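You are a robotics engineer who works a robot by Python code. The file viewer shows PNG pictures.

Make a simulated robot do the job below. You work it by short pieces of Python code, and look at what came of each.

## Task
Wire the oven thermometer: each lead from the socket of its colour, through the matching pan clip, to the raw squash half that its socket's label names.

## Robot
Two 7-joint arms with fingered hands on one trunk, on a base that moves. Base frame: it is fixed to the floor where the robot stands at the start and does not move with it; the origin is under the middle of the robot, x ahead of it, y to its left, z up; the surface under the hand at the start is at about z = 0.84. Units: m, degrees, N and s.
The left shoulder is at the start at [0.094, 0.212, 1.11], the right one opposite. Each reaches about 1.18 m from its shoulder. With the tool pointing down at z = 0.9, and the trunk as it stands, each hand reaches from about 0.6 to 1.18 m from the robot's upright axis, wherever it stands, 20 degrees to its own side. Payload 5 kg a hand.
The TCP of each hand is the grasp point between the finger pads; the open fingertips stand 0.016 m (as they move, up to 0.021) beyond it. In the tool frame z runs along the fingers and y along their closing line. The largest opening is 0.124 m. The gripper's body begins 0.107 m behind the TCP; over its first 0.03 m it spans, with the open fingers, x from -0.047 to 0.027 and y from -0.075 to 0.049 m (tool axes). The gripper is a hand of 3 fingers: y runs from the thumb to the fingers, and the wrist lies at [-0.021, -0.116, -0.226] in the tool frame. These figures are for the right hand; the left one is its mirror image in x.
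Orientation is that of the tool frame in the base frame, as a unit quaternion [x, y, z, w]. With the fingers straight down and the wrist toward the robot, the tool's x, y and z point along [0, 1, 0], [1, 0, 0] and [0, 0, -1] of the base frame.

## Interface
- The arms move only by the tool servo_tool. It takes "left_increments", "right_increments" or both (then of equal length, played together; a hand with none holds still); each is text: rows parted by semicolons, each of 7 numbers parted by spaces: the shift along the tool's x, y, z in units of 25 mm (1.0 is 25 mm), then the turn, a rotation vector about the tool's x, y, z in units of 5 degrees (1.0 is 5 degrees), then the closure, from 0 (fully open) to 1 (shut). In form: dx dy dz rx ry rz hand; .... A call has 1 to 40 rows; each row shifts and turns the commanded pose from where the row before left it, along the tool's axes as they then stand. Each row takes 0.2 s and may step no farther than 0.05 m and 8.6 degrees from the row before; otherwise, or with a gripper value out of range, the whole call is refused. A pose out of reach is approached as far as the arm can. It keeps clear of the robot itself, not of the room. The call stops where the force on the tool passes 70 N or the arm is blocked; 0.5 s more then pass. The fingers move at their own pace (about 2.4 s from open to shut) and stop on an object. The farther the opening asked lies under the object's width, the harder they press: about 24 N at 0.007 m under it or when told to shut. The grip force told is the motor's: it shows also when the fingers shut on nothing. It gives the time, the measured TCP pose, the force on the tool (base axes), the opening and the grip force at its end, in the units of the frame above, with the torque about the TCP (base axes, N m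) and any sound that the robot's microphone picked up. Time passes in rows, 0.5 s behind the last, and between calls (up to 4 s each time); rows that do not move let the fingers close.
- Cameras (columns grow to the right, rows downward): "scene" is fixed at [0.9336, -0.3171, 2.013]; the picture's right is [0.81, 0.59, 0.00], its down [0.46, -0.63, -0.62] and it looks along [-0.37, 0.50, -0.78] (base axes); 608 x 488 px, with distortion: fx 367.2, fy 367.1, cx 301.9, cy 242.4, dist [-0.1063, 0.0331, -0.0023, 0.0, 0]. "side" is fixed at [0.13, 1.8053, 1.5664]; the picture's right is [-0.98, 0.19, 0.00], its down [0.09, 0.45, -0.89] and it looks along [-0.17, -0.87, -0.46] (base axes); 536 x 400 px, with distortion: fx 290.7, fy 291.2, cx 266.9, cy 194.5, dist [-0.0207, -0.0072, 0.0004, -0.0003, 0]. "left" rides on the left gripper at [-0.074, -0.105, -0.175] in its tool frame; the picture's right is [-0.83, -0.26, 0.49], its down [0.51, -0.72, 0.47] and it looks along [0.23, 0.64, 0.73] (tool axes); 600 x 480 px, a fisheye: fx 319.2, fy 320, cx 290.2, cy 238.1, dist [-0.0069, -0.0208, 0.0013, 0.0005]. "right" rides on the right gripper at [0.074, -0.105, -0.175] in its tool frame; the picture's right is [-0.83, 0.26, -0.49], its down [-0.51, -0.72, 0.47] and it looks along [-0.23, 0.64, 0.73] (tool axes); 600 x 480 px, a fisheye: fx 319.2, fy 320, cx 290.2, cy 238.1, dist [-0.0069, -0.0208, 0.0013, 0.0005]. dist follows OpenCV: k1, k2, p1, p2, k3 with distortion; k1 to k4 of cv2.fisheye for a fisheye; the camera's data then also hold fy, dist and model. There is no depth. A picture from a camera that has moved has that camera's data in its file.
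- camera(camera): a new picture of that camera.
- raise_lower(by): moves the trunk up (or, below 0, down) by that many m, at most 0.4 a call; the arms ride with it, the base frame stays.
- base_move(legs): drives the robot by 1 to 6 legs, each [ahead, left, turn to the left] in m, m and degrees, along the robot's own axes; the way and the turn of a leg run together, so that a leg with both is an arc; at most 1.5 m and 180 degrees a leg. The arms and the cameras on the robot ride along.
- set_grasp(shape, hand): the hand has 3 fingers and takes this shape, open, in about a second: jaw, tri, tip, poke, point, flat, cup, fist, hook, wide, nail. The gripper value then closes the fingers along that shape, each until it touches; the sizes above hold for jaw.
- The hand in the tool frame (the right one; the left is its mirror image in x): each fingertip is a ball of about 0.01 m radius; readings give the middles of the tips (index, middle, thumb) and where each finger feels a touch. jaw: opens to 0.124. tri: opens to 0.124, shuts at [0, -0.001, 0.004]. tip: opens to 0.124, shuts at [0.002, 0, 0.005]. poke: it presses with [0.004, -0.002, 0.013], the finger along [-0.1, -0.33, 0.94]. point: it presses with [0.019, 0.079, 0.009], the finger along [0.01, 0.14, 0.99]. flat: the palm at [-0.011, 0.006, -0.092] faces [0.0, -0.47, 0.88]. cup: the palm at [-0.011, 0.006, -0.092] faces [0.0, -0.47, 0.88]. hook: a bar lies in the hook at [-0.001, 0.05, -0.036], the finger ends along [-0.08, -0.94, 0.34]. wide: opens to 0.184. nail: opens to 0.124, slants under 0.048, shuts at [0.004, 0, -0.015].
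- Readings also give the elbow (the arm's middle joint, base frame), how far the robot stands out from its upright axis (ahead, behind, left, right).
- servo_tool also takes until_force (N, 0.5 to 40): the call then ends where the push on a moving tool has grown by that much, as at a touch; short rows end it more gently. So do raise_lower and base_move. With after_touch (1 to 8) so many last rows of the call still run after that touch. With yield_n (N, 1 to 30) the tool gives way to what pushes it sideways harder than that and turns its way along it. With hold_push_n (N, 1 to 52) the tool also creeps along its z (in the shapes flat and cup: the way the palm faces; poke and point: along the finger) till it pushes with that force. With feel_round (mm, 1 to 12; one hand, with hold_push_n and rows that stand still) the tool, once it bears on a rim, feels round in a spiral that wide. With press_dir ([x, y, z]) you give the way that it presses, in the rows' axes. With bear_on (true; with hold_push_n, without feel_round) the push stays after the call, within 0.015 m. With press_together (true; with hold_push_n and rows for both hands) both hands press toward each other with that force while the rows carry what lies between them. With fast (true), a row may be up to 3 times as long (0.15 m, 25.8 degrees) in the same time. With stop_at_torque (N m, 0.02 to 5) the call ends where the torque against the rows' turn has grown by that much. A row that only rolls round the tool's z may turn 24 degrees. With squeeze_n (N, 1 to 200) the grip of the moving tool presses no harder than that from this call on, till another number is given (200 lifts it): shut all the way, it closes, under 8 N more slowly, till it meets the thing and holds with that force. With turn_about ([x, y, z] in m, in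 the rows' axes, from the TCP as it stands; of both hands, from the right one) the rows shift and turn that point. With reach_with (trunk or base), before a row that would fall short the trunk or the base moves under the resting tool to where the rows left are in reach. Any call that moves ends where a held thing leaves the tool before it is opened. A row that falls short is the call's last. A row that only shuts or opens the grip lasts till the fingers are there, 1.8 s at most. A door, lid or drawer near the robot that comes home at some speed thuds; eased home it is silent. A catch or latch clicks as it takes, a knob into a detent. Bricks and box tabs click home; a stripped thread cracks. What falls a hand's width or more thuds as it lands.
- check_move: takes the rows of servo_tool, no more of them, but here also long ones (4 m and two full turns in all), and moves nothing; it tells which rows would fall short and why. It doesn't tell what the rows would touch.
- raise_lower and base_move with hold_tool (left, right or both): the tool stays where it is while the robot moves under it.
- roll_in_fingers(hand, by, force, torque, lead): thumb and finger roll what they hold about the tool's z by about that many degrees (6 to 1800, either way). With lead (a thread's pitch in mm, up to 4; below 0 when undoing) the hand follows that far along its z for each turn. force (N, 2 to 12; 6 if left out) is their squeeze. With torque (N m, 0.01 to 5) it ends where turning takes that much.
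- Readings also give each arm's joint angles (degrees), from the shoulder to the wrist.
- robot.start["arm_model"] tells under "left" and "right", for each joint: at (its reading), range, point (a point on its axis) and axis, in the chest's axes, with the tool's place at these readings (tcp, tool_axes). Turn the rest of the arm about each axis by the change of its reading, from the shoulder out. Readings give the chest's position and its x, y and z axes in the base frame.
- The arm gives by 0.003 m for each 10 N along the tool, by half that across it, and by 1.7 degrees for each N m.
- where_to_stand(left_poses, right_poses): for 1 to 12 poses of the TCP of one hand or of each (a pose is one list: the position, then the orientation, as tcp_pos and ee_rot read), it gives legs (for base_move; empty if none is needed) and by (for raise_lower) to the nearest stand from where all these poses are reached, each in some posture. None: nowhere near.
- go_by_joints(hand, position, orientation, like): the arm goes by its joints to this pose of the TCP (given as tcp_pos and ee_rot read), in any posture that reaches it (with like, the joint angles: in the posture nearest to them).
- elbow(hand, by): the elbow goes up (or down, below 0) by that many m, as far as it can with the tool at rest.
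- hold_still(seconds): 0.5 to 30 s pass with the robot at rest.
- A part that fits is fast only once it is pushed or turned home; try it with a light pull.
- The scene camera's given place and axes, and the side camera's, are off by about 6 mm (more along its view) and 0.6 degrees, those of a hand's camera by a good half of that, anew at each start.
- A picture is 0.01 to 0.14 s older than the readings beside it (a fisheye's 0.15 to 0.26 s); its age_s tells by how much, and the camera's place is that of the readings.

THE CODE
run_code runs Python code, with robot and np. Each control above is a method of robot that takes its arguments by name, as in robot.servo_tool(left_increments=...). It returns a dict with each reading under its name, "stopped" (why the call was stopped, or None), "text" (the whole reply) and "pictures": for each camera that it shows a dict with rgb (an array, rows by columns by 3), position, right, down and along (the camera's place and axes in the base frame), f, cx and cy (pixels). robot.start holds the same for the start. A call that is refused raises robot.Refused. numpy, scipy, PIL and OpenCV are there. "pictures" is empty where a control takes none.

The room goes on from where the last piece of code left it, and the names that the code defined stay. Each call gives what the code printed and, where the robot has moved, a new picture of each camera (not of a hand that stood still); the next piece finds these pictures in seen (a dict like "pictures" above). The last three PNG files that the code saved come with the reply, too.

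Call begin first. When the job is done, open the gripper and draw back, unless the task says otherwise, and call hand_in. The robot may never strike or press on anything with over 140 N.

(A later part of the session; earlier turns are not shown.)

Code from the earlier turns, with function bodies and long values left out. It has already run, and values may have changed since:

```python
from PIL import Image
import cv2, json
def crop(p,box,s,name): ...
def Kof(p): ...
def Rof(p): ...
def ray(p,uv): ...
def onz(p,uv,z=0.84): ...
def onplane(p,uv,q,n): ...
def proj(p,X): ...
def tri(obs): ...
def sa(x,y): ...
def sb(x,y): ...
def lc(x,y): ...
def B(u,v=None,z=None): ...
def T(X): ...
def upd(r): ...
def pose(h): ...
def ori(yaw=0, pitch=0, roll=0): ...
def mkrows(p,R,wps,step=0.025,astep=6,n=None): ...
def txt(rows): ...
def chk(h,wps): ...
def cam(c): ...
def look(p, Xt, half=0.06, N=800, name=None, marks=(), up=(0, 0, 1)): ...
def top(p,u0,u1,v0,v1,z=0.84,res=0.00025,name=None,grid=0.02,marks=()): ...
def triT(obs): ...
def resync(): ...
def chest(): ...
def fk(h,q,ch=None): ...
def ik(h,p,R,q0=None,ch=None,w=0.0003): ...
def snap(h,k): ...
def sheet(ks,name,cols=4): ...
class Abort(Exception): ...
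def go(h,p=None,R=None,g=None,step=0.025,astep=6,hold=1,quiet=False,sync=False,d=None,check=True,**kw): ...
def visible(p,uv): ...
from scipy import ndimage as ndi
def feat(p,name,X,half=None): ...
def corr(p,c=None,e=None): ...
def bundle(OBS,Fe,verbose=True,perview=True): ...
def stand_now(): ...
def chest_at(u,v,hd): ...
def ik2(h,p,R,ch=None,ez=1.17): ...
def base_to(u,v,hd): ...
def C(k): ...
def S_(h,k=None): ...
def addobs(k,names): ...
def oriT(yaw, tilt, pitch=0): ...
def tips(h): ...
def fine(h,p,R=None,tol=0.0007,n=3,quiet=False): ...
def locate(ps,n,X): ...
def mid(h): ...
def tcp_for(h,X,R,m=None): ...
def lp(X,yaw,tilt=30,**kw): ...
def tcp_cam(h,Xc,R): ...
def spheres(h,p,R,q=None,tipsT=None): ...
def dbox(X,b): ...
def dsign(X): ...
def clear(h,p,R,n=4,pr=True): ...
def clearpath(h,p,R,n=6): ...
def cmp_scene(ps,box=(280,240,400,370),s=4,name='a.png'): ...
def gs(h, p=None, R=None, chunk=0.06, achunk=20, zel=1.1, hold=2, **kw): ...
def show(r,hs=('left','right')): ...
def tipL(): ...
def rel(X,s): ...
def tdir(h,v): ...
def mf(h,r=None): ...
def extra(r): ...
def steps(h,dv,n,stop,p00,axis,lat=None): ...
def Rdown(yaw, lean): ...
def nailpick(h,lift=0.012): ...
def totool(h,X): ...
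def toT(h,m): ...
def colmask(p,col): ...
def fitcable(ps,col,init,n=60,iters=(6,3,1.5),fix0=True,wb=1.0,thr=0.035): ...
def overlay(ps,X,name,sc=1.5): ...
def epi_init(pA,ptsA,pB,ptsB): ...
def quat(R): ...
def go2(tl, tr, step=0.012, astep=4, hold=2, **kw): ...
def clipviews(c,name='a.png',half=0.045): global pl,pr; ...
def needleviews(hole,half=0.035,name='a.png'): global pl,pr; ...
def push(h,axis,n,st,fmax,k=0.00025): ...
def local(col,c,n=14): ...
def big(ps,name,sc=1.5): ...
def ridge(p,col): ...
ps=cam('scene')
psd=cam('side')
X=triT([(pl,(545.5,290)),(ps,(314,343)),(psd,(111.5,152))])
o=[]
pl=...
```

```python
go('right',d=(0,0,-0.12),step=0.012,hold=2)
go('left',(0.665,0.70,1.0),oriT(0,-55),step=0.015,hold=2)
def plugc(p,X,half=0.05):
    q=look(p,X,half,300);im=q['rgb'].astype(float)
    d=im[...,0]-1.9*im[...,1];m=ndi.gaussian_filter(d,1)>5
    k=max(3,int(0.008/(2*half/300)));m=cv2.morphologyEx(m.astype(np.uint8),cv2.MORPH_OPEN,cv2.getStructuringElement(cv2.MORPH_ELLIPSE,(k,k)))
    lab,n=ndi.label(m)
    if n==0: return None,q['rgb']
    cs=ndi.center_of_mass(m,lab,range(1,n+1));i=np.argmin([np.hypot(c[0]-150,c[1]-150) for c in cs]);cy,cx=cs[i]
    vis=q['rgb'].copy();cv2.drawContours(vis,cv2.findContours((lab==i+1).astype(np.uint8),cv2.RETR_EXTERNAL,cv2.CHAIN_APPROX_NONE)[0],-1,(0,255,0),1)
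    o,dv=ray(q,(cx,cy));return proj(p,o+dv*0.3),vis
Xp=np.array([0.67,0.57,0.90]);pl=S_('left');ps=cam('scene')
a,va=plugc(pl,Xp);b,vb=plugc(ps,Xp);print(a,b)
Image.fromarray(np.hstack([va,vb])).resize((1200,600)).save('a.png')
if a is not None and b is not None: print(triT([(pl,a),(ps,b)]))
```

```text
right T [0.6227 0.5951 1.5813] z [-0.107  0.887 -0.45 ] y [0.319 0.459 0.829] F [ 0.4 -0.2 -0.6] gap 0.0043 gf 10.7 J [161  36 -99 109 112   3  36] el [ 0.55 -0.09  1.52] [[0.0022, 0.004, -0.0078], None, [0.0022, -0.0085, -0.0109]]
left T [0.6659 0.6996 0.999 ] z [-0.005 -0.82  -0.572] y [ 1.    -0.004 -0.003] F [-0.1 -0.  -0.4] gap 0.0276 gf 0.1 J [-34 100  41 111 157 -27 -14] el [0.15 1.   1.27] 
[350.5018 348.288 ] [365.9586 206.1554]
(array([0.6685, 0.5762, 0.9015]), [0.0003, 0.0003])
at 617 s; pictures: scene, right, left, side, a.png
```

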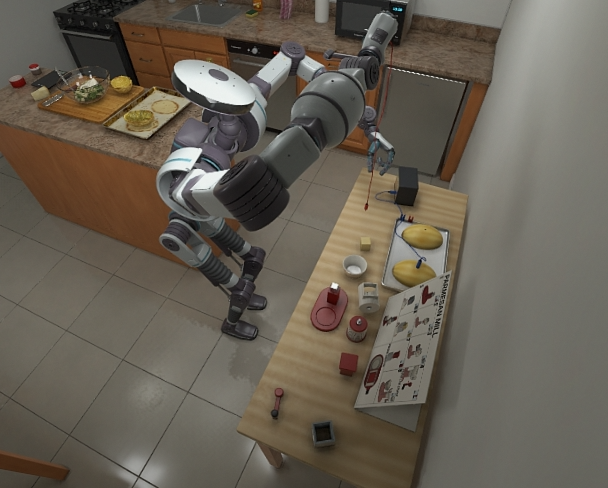

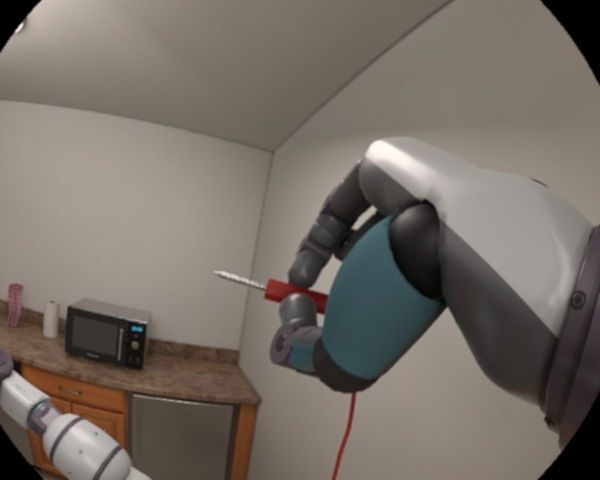

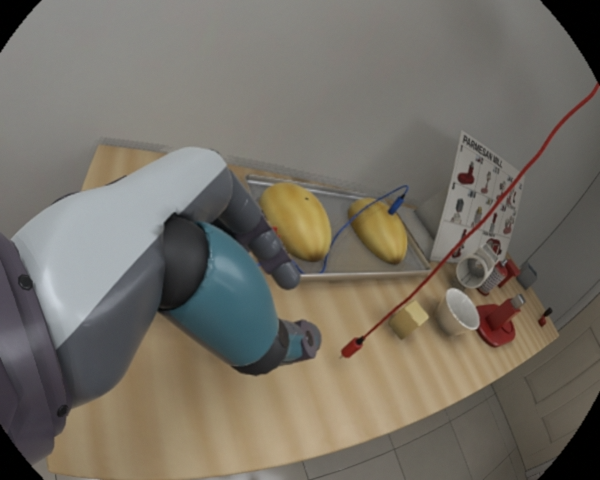

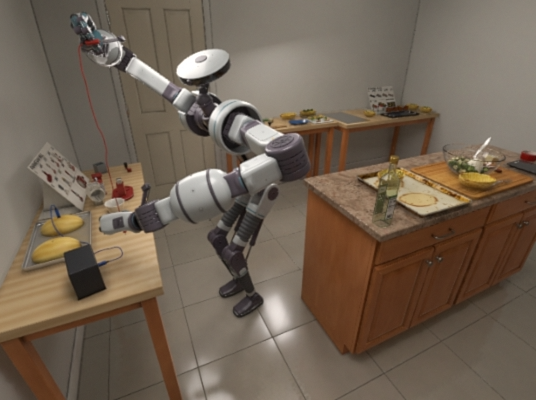

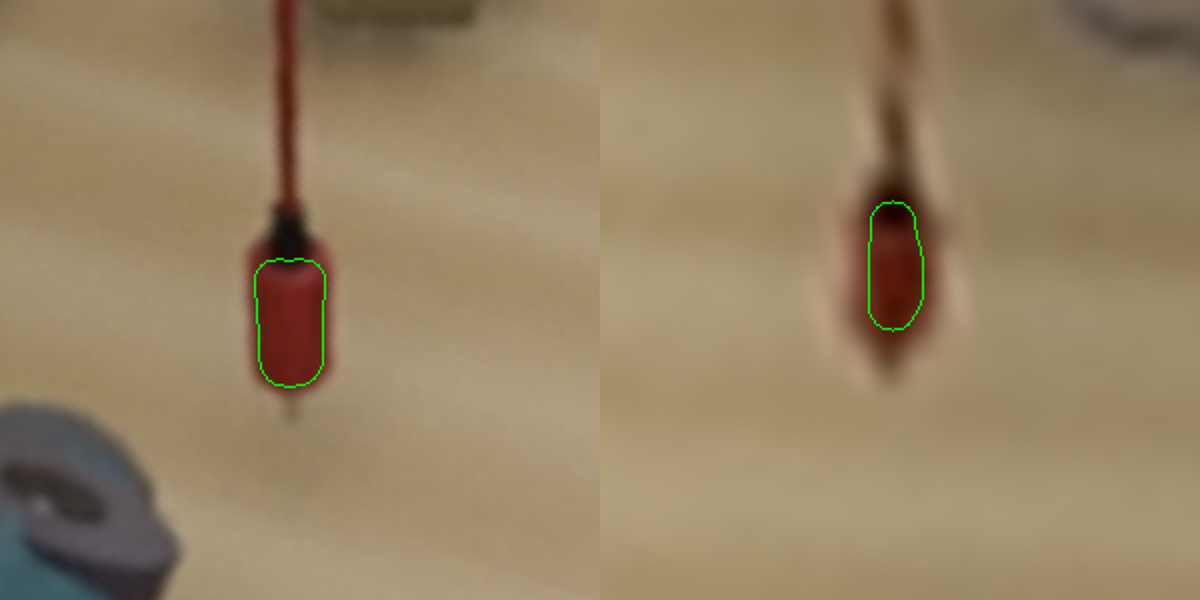

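```python
Xp=np.array([0.6685,0.576,0.9015])
for i in range(5):
    pl=S_('left');a,va=plugc(pl,Xp);print(a,T(onz(pl,a,0.9015)));r=upd(robot.hold_still(seconds=0.5))
print(r['right_finger_gap'],r['right_grasp_force'],r['left_fingertips'])
for p in [(0.6685,0.576,0.90),(0.6685,0.576,0.93)]: clear('left',np.array(p),oriT(0,-55))
```

```text
[350.5417 348.2794] [0.6688 0.5762 0.9015]
[351.1407 348.1651] [0.6689 0.5756 0.9015]
[351.1055 348.2462] [0.6688 0.5756 0.9015]
[351.0641 348.2984] [0.6688 0.5757 0.9015]
[350.9301 348.4253] [0.6686 0.576  0.9015]
0.0043 11.2 [[-0.0018, 0.0244, 0.0046], [0.0121, -0.004, -0.0559], [0.0001, -0.0246, 0.0034]]
left [0.668 0.576 0.9  ] J [-63 108  59 117 163  -8 -25] ik 0.000 [('table', 0.046, 'hand0'), ('therm', 0.061, 'hand6'), ('pan', 0.088, 'hand3'), ('clips', 0.09, 'hand3')]
left [0.668 0.576 0.93 ] J [-54 108  53 119 161  -8 -20] ik 0.000 [('therm', 0.064, 'hand6'), ('table', 0.076, 'hand0'), ('clips', 0.1, 'hand3'), ('pan', 0.105, 'hand3')]
at 620 s; pictures: scene, side
```

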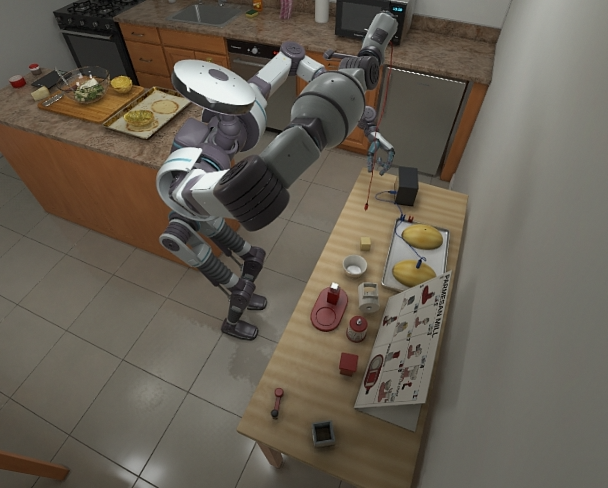

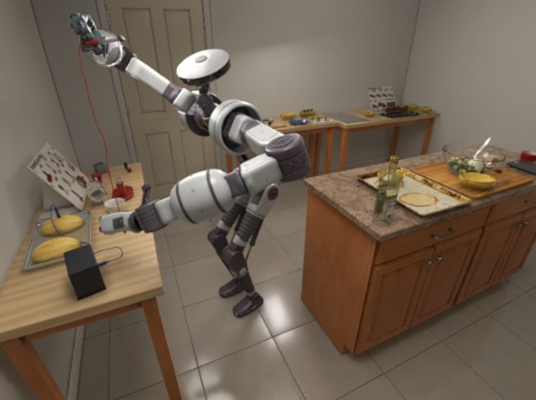

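```python
go('right',d=(0,0,0.04),step=0.004,hold=3)
Xp=Xp+[0,0,0.04]
go('left',(0.62,0.66,1.06),oriT(25,-45),step=0.015,hold=4);PA=S_('left')
go('left',(0.70,0.68,1.0),oriT(-15,-65),step=0.015,hold=4);PB=S_('left')
RG=oriT(0,-55);zg=T(RG[:,2])
go('left',Xp-0.05*zg,RG,step=0.012,hold=4);PC=S_('left');ps=cam('scene')
obs=[];vs=[]
for p in(PA,PB,PC,ps):
    a,va=plugc(p,Xp);vs.append(va)
    if a is not None: obs.append((p,a))
Image.fromarray(np.hstack(vs)).resize((1800,450)).save('a.png')
print(triT(obs[:3]),triT(obs))
```

```text
right T [0.622  0.5973 1.6207] z [-0.104  0.886 -0.451] y [0.32  0.46  0.829] F [-0.1 -0.2 -0.4] gap 0.0043 gf 11.2 J [157  35 -90 105 111  -4  36] el [ 0.56 -0.08  1.5 ] [[0.0019, 0.0039, -0.0085], None, [0.0014, -0.0082, -0.0115]]
left T [0.6183 0.6587 1.0586] z [ 0.299 -0.638 -0.71 ] y [0.907 0.422 0.003] F [-0.2  0.2  0.2] gap 0.0276 gf 0.1 J [ -7  85  30 138  62 -38  87] el [0.06 0.99 1.21] 
left T [0.6978 0.6783 1.0008] z [-0.239 -0.866 -0.44 ] y [ 0.966 -0.257 -0.02 ] F [ 0.1  0.  -0.2] gap 0.0276 gf 0.1 J [-67 108  76  97 163 -47 -20] el [0.23 0.99 1.22] 
left T [0.6672 0.6143 0.9711] z [ 0.    -0.818 -0.576] y [ 1.  0. -0.] F [-0.  -0.2 -0.2] gap 0.0276 gf 0.0 J [-57 103  60 117 144 -16  -3] el [0.18 1.   1.25] 
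(array([0.6715, 0.5745, 0.9398]), [0.0025, 0.0005, 0.0026]) (array([0.671 , 0.5748, 0.9403]), [0.0023, 0.0009, 0.0028, 0.0009])
at 631 s; pictures: scene, right, left, side, a.png
```

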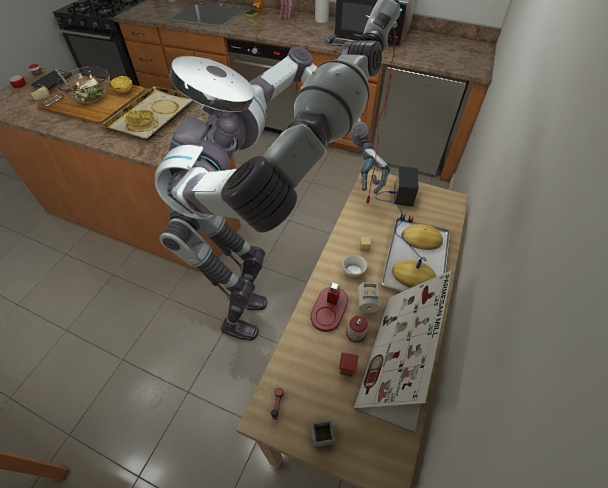

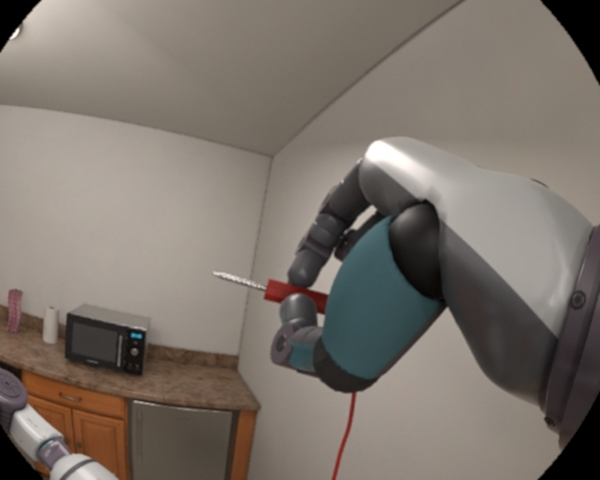

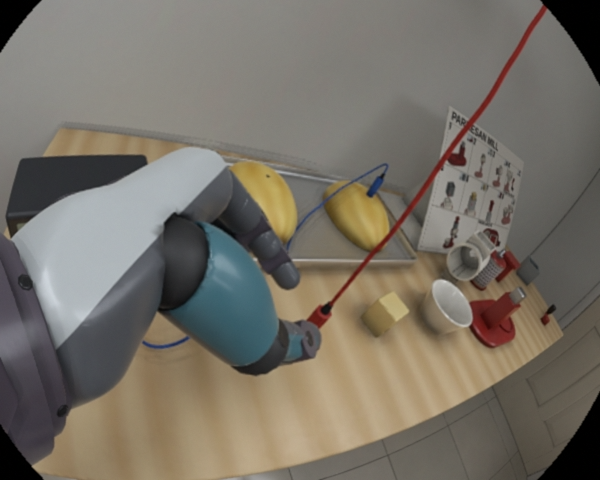

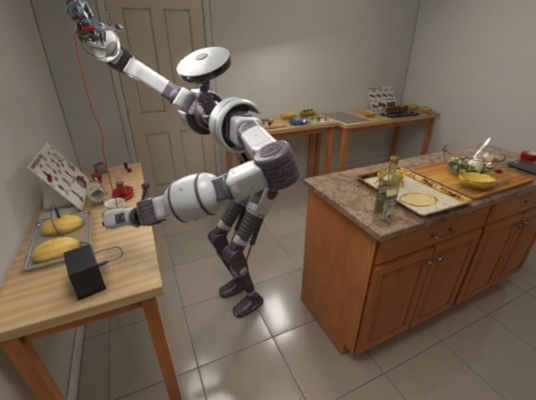

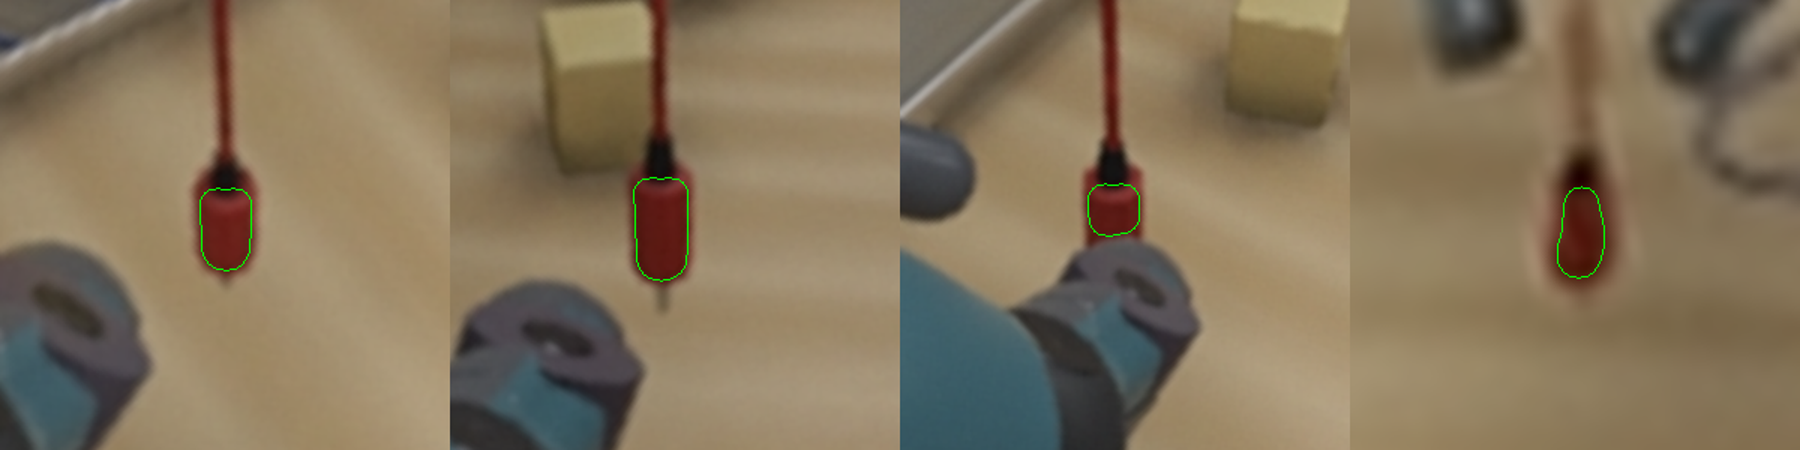

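```python
def via(p,X,half,N,uv):
    q=look(p,X,half,N);o,dv=ray(q,uv);return (p,proj(p,o+dv*0.3))
ob=[via(p,Xp,0.05,450,uv) for p,uv in((PA,(225,159)),(PB,(210,141)),(PC,(213,145)),(ps,(232,156)))]
print(triT(ob[:3]),triT(ob),triT(obs[:2]),triT(obs[:2]+obs[3:]))
print(triT([via(PA,Xp,0.05,450,(227,287)),via(PB,Xp,0.05,450,(212,311))]))
```

```text
(array([0.6717, 0.5745, 0.9624]), [0.001, 0.0004, 0.0008]) (array([0.671 , 0.5752, 0.9634]), [0.001, 0.0007, 0.0009, 0.0007]) (array([0.671 , 0.5744, 0.9382]), [0.0012, 0.0012]) (array([0.6704, 0.5752, 0.9393]), [0.0011, 0.0014, 0.0004])
(array([0.6711, 0.5738, 0.9123]), [0.001, 0.001])
at 631 s; pictures: none, as the robot has not moved
```

```python
mP=np.array([-0.001,-0.0003,0.0042])
Xg=np.array([0.671,0.5747,0.943])
p=tcp_for('left',Xg,RG,mP)
go('left',p-0.02*zg,RG,step=0.006,hold=2,quiet=True);fine('left',p-0.02*zg,RG,quiet=True)
go('left',d=0.02*zg,step=0.004,hold=2,quiet=True);fine('left',p,RG)
print(tips('left'))
pl=S_('left');ps=cam('scene');t=tips('left')
qq=[look(x,Xg,0.05,700,marks=[Xg,t[0],t[2]]) for x in(pl,ps)]
Image.fromarray(np.hstack([q['vis'] for q in qq])).save('a.png')
```

```text
left T [0.6705 0.578  0.9459] z [ 0.001 -0.819 -0.574] y [1.    0.001 0.001] F [ 0.4 -0.3 -0. ] gap 0.0276 gf 0.1 J [-60 107  60 119 143 -10  -3] el [0.22 0.99 1.25] 
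[[0.6949 0.5733 0.9447]
 [0.6664 0.6308 0.9681]
 [0.6459 0.5753 0.9439]]
at 638 s; pictures: scene, left, side, a.png
```

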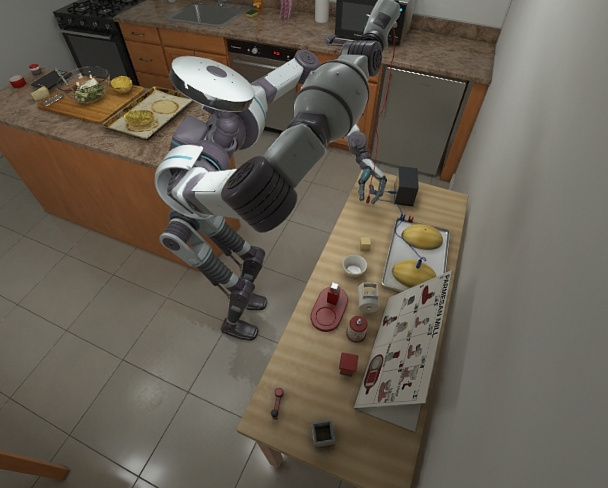

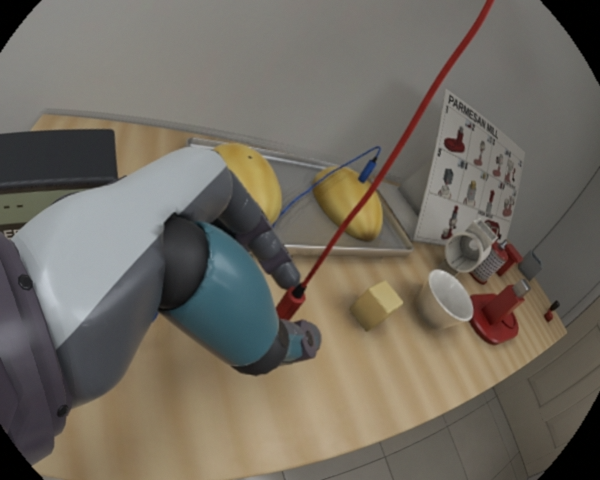

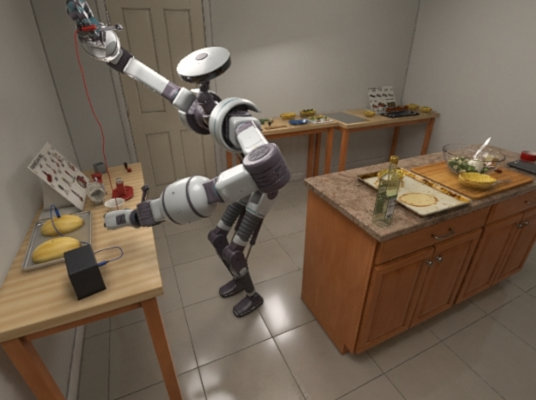

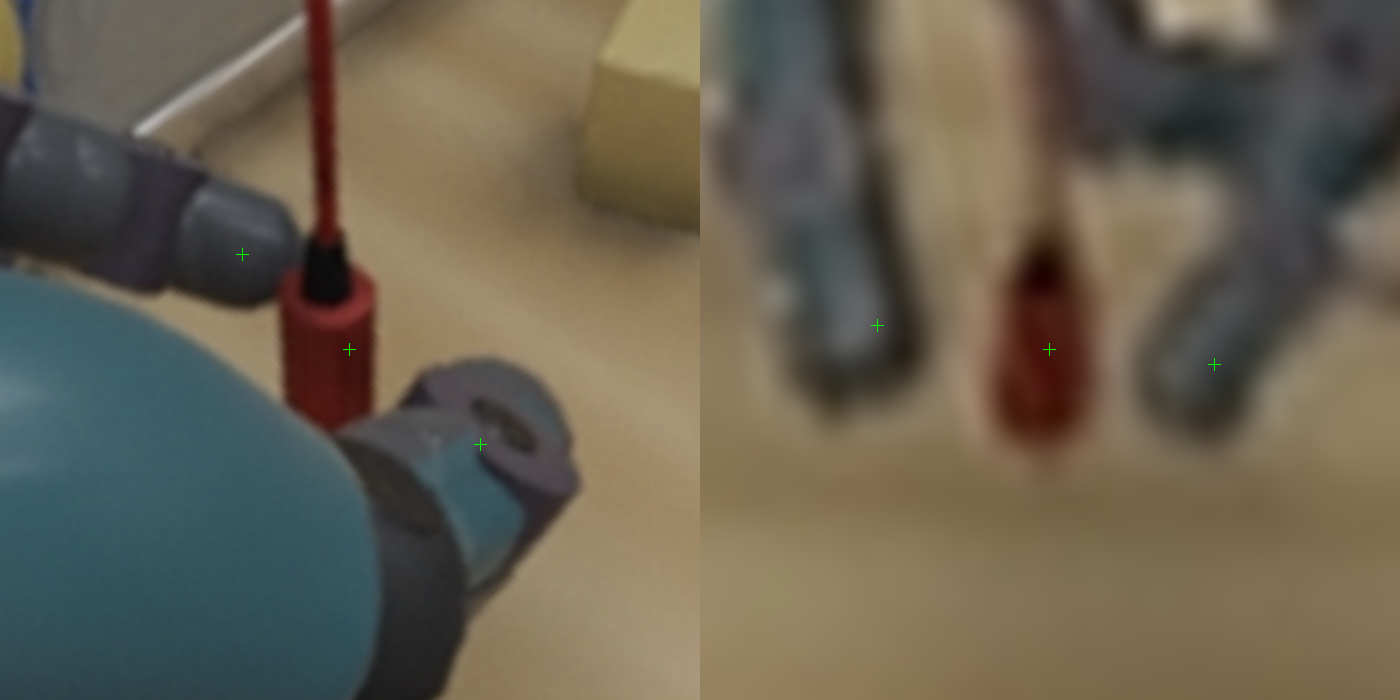

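```python
print(T(pose('right')[0]))
go('left',d=(0.002,0.0015,0),hold=3,quiet=True)
r=go('left',g=1.0,hold=10,squeeze_n=5);print(r['left_fingertips'])
pl=S_('left');ps=cam('scene');t=tips('left');c=(t[0]+t[2])/2
qq=[look(x,c,0.05,700,marks=[c,t[0],t[2]]) for x in(pl,ps)]
Image.fromarray(np.hstack([q['vis'] for q in qq])).save('a.png')
```

```text
[0.623  0.596  1.6204]
left T [0.6731 0.5793 0.9449] z [ 0.    -0.818 -0.576] y [ 1.  0. -0.] F [0.1 0.1 0.1] gap 0.0087 gf 5.2 J [-60 107  60 118 144 -10  -4] el [0.22 0.99 1.24] [[-0.0009, 0.0072, 0.0038], None, [-0.0002, -0.0062, 0.003]]
[[-0.003, 0.0147, 0.0049], [0.0121, -0.0031, -0.068], [0.0006, -0.0149, 0.0041]]
at 642 s; pictures: scene, left, side, a.png
```

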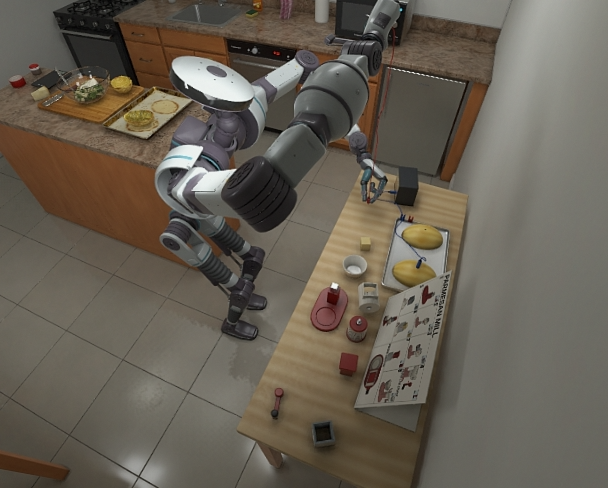

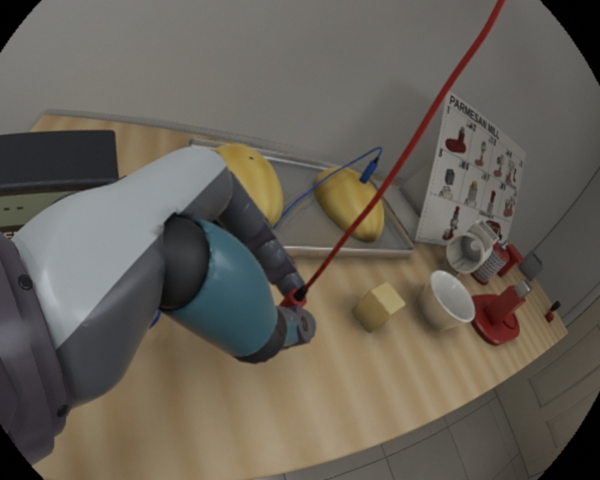

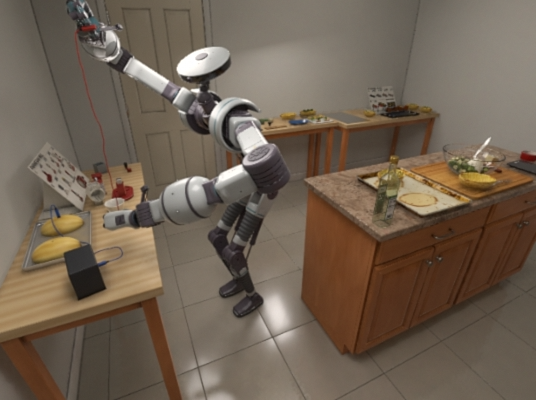

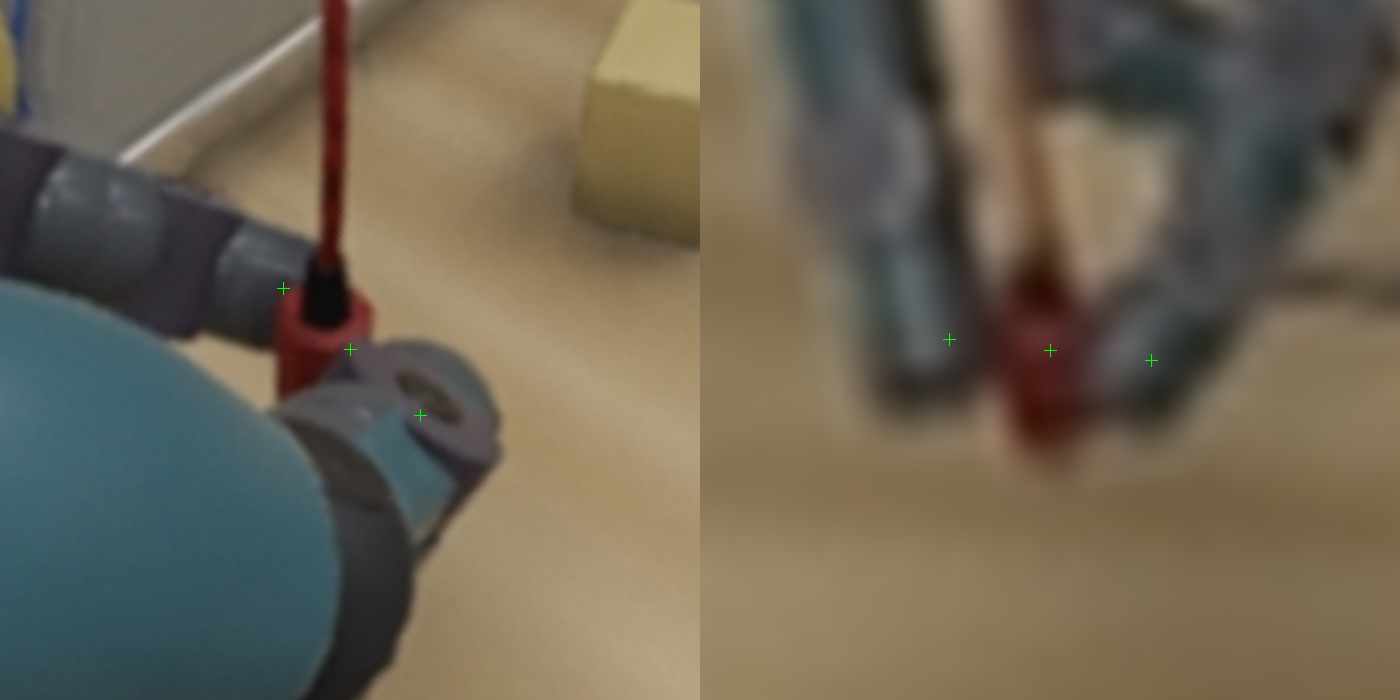

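```python
for s in(10,16,24):
    r=go('left',g=1.0,hold=5,squeeze_n=s)
print(r['left_fingertips'])
pl=S_('left');ps=cam('scene');t=tips('left');c=(t[0]+t[2])/2
qq=[look(x,c,0.05,700,marks=[c,t[0],t[2]]) for x in(pl,ps)]
Image.fromarray(np.hstack([q['vis'] for q in qq])).save('a.png')
```

```text
left T [0.673  0.5793 0.9449] z [ 0.    -0.818 -0.576] y [ 1.  0. -0.] F [ 0.1  0.  -0. ] gap 0.0096 gf 9.8 J [-60 107  60 118 144 -10  -4] el [0.22 0.99 1.24] [[-0.002, 0.0074, 0.0036], None, [0.0001, -0.0062, 0.0032]]
left T [0.6731 0.5793 0.9449] z [ 0.    -0.818 -0.576] y [ 1.  0. -0.] F [-0.2 -0.1 -0.2] gap 0.0091 gf 15.8 J [-60 107  60 118 144 -10  -4] el [0.22 0.99 1.24] [[-0.0025, 0.0081, 0.004], None, [-0.0013, -0.0058, 0.003]]
left T [0.6731 0.5793 0.9449] z [ 0.    -0.818 -0.576] y [ 1.  0. -0.] F [-0.2 -0.1  0.3] gap 0.0073 gf 23.7 J [-60 107  60 118 144 -10  -4] el [0.22 0.99 1.24] [[-0.0026, 0.0082, 0.0022], None, [0.0002, -0.0053, 0.0004]]
[[-0.0045, 0.0135, 0.0048], [0.0116, -0.0022, -0.0712], [0.0009, -0.0134, 0.0037]]
at 646 s; pictures: scene, side, a.png
```

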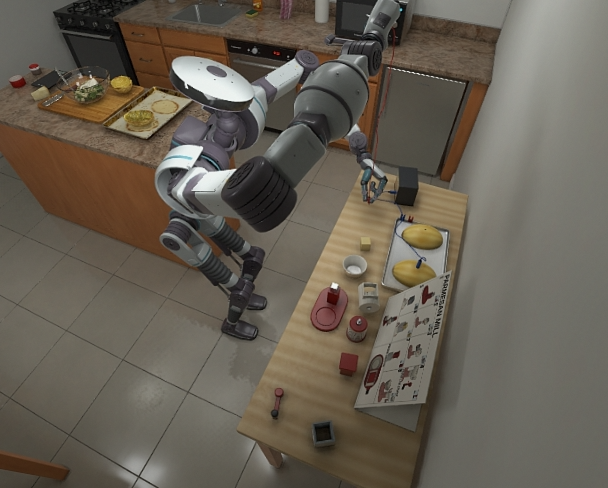

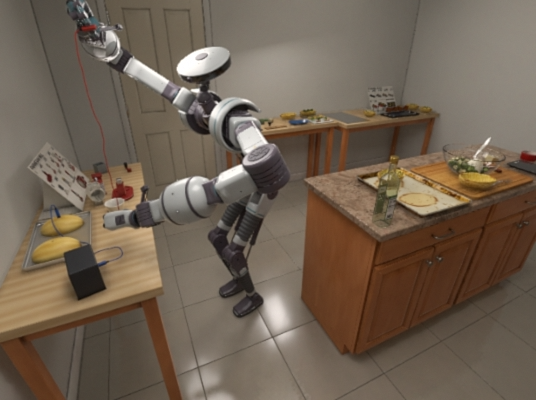

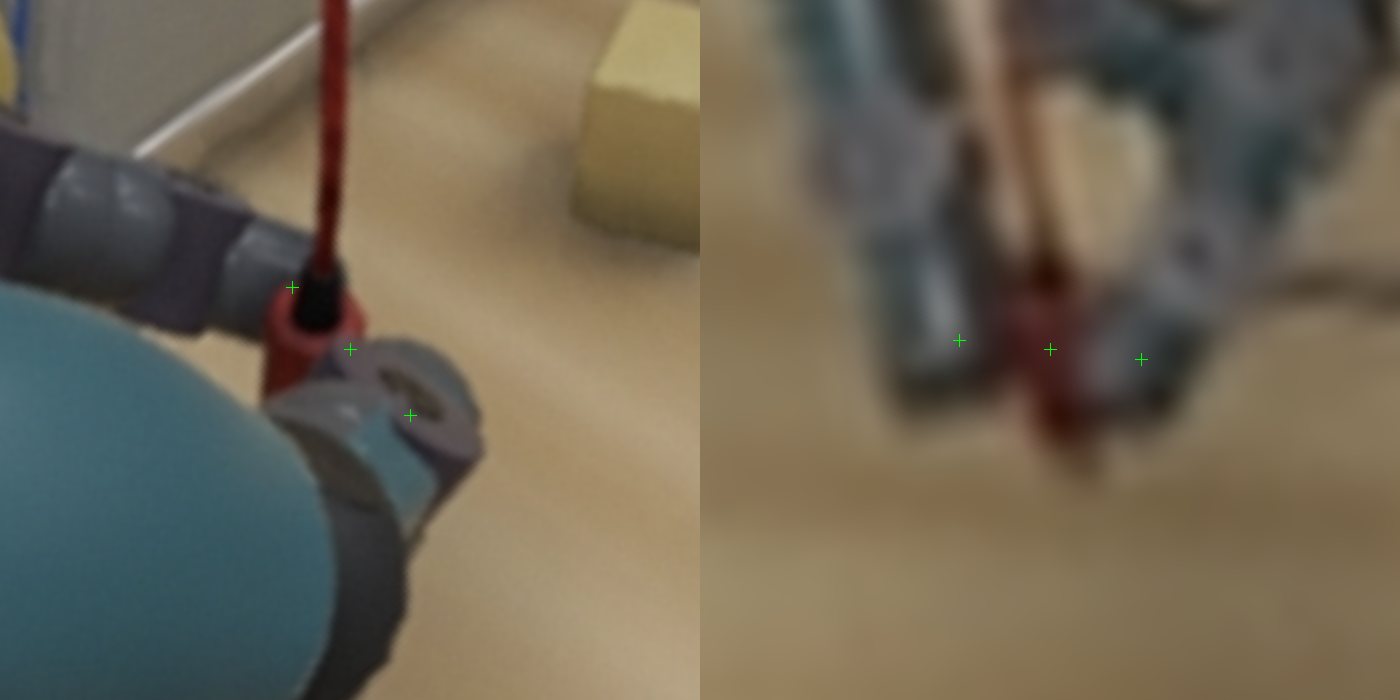

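```python
r=go('left',g=0.82,hold=6,quiet=True)
go('left',d=(0.0005,0.004,0.0),hold=3,quiet=True)
r=upd(robot.hold_still(seconds=4))
def pv():
    global pl,ps
    pl=S_('left');t=tips('left');c=(t[0]+t[2])/2
    return look(pl,c,0.035,560,marks=[c,t[0],t[2],c+[0,0,0.009]])['vis']
o=[pv()]
r=go('left',g=1.0,hold=8,squeeze_n=5);print(r['left_fingertips']);o.append(pv())
r=go('left',g=1.0,hold=5,squeeze_n=12);print(r['left_fingertips']);o.append(pv())
Image.fromarray(np.hstack(o)).save('a.png')
```

```text
left T [0.673  0.5836 0.9442] z [-0.001 -0.818 -0.575] y [ 1.    -0.001  0.   ] F [ 0. -0. -0.] gap 0.0064 gf 4.7 J [-61 107  61 118 144 -10  -4] el [0.21 0.99 1.24] [[-0.0043, 0.0043, 0.007], None, [-0.0023, -0.0093, 0.0061]]
[[-0.003, 0.0115, 0.0062], [0.0137, -0.0043, -0.0687], [0.0003, -0.0184, 0.0028]]
left T [0.673  0.5836 0.9442] z [-0.001 -0.818 -0.575] y [ 1.    -0.001  0.   ] F [ 0.1  0.1 -0.1] gap 0.0029 gf 12.1 J [-61 107  61 118 144 -10  -4] el [0.21 0.99 1.24] [[-0.0039, 0.0043, 0.0072], None, [-0.0015, -0.0075, 0.0047]]
[[-0.0046, 0.0109, 0.0054], [0.0128, -0.003, -0.0713], [-0.0002, -0.0163, 0.0045]]
at 658 s; pictures: scene, left, side, a.png
```

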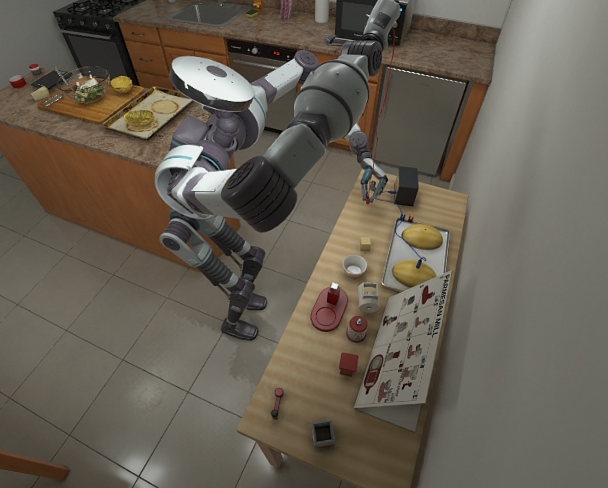

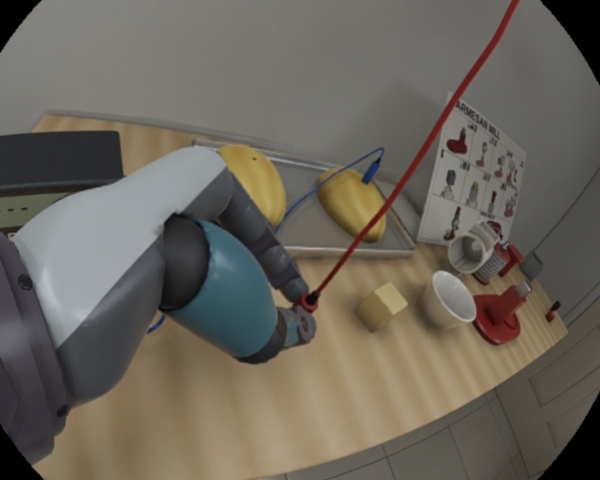

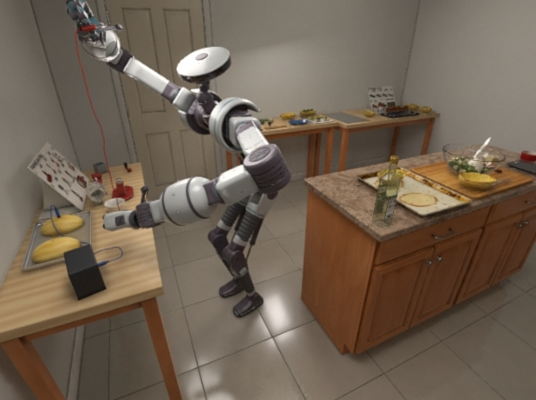

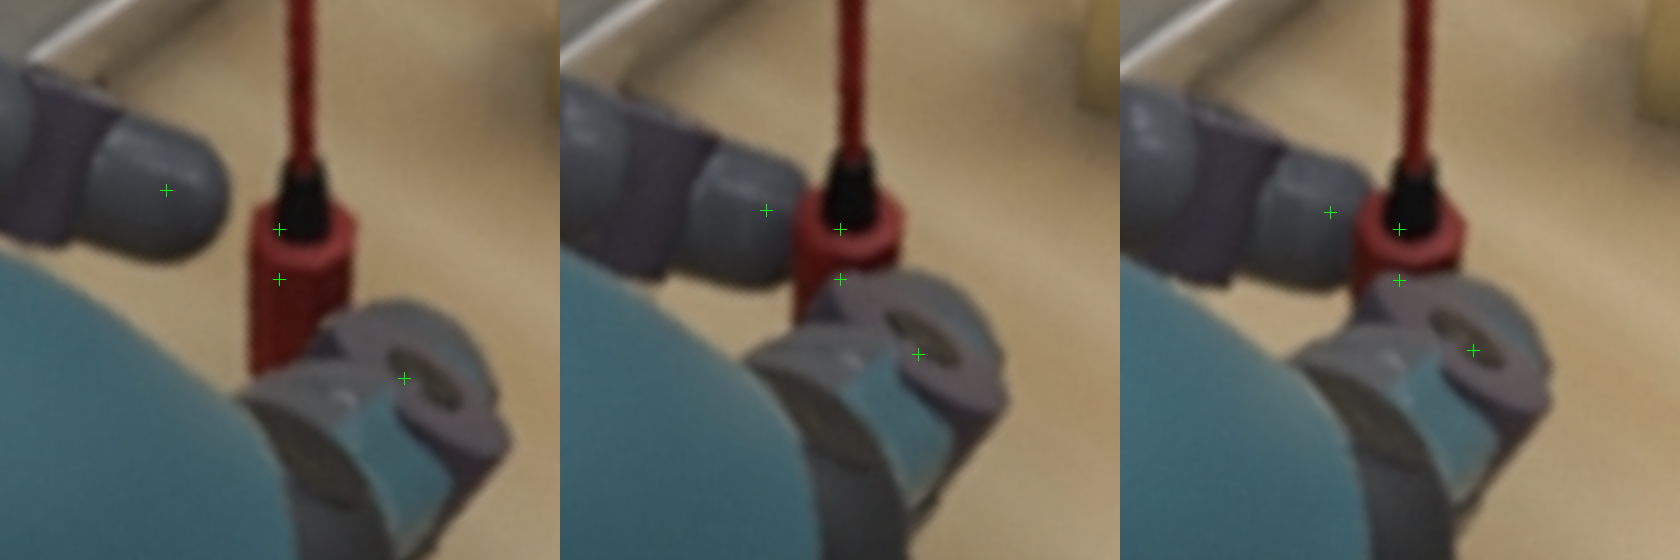

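```python
r=go('left',g=0.82,hold=6,quiet=True)
go('left',d=(-0.0018,-0.0018,0.0),hold=3,quiet=True)
r=upd(robot.hold_still(seconds=4))
o=[pv()]
r=go('left',g=1.0,hold=8,squeeze_n=5);print(r['left_fingertips']);o.append(pv())
r=go('left',g=1.0,hold=5,squeeze_n=12);print(r['left_fingertips'])
r=go('left',g=1.0,hold=5,squeeze_n=18);print(r['left_fingertips']);o.append(pv())
Image.fromarray(np.hstack(o)).save('a.png')
```

```text
left T [0.6712 0.5824 0.9448] z [-0.001 -0.818 -0.575] y [ 1.    -0.001  0.   ] F [-0.2  0.1 -0. ] gap 0.0091 gf 4.9 J [-61 107  61 118 144 -10  -4] el [0.21 0.99 1.24] [[-0.0014, 0.0058, 0.0054], None, [-0.001, -0.0085, 0.0044]]
[[-0.0028, 0.0134, 0.0046], [0.0126, -0.0037, -0.0694], [-0.0006, -0.0169, 0.0038]]
left T [0.6712 0.5824 0.9448] z [-0.001 -0.818 -0.575] y [ 1.    -0.001  0.   ] F [ 0.1 -0.1  0.1] gap 0.0059 gf 11.9 J [-61 107  61 118 144 -10  -4] el [0.21 0.99 1.24] [[-0.0027, 0.0057, 0.0045], None, [-0.001, -0.0077, 0.0038]]
[[-0.0038, 0.0132, 0.0064], [0.0133, -0.0026, -0.0706], [-0.0001, -0.0163, 0.0042]]
left T [0.6712 0.5824 0.9448] z [ 0.    -0.818 -0.576] y [ 1.  0. -0.] F [-0.1  0.   0. ] gap 0.0057 gf 18.0 J [-61 107  61 118 144 -10  -4] el [0.21 0.99 1.24] [[-0.0028, 0.0064, 0.0052], None, [-0.0009, -0.0071, 0.0047]]
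[[-0.0037, 0.0133, 0.0062], [0.0133, -0.0026, -0.0706], [0.0009, -0.0146, 0.0027]]
at 671 s; pictures: scene, side, a.png
```

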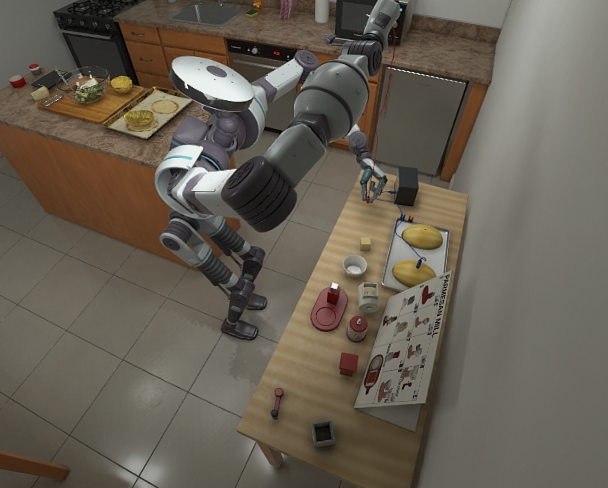

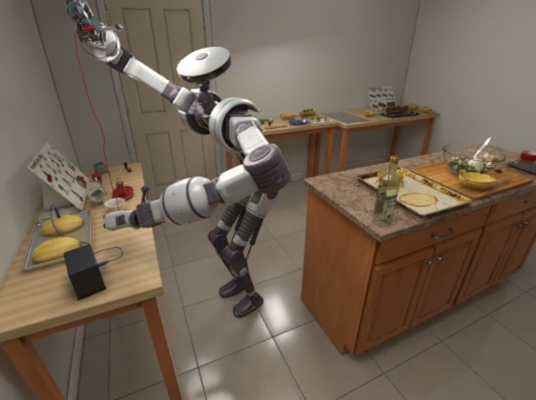

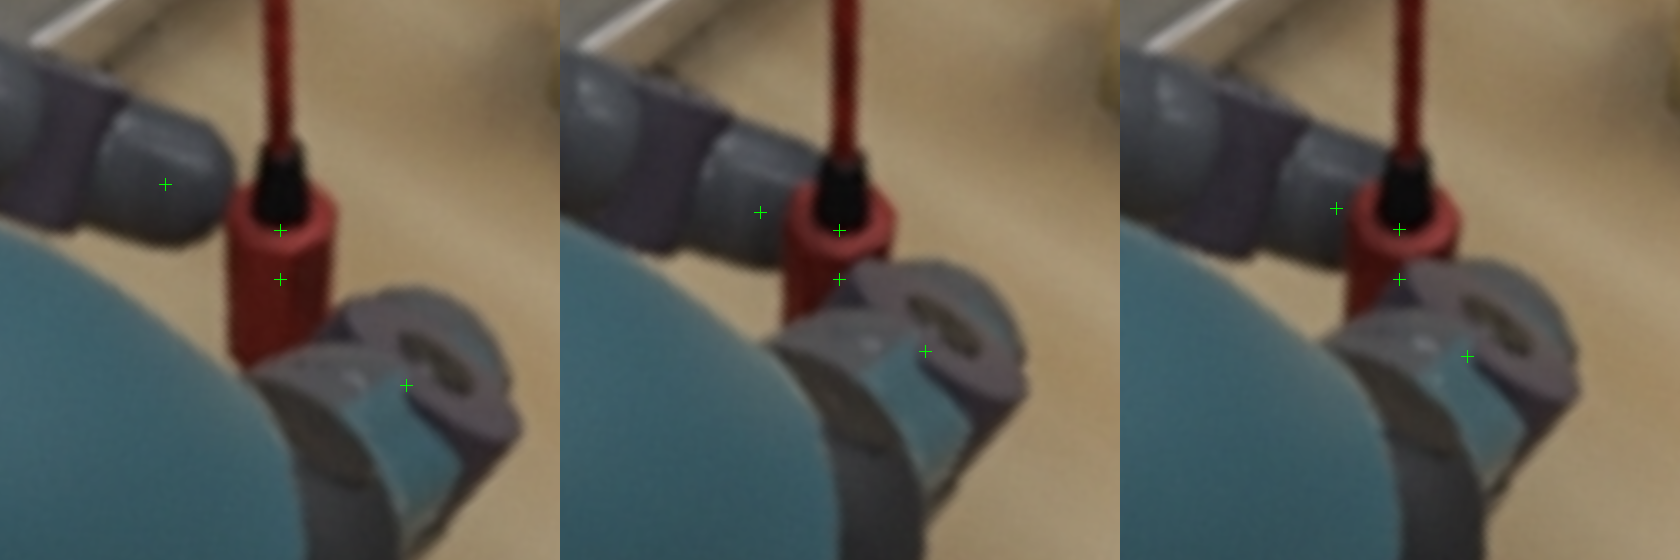

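```python
go('right',d=(-0.005,-0.03,-0.05),step=0.012,hold=1,quiet=True)
stages=[(((0.665,0.64,0.97),oriT(-20,-35)),((0.60,0.45,1.45),oriT(45,36,45))),
        (((0.67,0.74,0.97),oriT(-55,5)),((0.60,0.32,1.22),oriT(30,33,20))),
        (((0.675,0.785,0.95),oriT(-78,35)),((0.61,0.30,1.05),oriT(15,30,5)))]
for L,R_ in stages:
    clear('left',np.array(L[0]),L[1]);clear('right',np.array(R_[0]),R_[1])
o=[]
for L,R_ in stages[:2]:
    go2(L,R_);o.append(cam('side'))
pl=S_('left');pr=S_('right')
cmp_scene(o,box=(20,60,240,320),s=4)
```

```text
left [0.665 0.64  0.97 ] J [-48 108  58 112 128 -34  -5] ik 0.000 [('therm', 0.072, 'hand3'), ('table', 0.115, 'hand0'), ('clips', 0.134, 'hand2'), ('pan', 0.145, 'hand2')]
right [0.6  0.45 1.45] J [144  57 -84 132  69 -20  75] ik 0.000 [('other', 0.378, 'hand1'), ('post', 0.435, 'fore1'), ('wall', 0.437, 'hand6'), ('crank', 0.446, 'elbow')]
left [0.67 0.74 0.97] J [-45 105  61 112 110 -45 -40] ik 0.000 [('therm', 0.077, 'hand0'), ('table', 0.115, 'hand0'), ('clips', 0.169, 'hand2'), ('pan', 0.177, 'hand2')]
right [0.6  0.32 1.22] J [102  72 -56 144  78 -47  65] ik 0.008 [('post', 0.311, 'hand1'), ('crank', 0.312, 'elbow'), ('bowl', 0.318, 'hand1'), ('housing', 0.326, 'hand1')]
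left [0.675 0.785 0.95 ] J [-54  96  66 115 112 -33 -86] ik 0.000 [('therm', 0.066, 'hand0'), ('table', 0.095, 'hand0'), ('clips', 0.192, 'hand2'), ('pan', 0.195, 'hand2')]
right [0.61 0.3  1.05] J [ 85  69 -60 144  59 -58  79] ik 0.016 [('bowl', 0.15, 'hand0'), ('housing', 0.173, 'hand3'), ('post', 0.174, 'hand3'), ('cheese', 0.183, 'hand0')]
Traceback (most recent call last):
  File "code108", line 9, in <module>
    go2(L,R_);o.append(cam('side'))
    ~~~^^^^^^
  File "code56", line 11, in go2
    if 'every row is in reach' not in c['text'] or 'fall short' in c['text']: raise Abort(c['text'])
                                                                              ^^^^^^^^^^^^^^^^^^^^^^
Abort: right hand would fall short: row 12, 15 (row 12: joint 1, 5 at its end (1 is at the shoulder); short by 0.011 m and 2.0 degrees; another posture of the arm reaches the last pose; with reach_with the robot looks for a place from which the rows are in reach)
left fingertips at the last pose, as now bent (base frame): [[0.507, 0.77, 0.967], [0.499, 0.829, 1.021], [0.481, 0.776, 0.968]]
right fingertips at the last pose, as now bent (base frame): [[0.48, 0.572, 1.469], [0.506, 0.518, 1.484], [0.474, 0.554, 1.45]]
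at 674 s; pictures: scene, right, side
```

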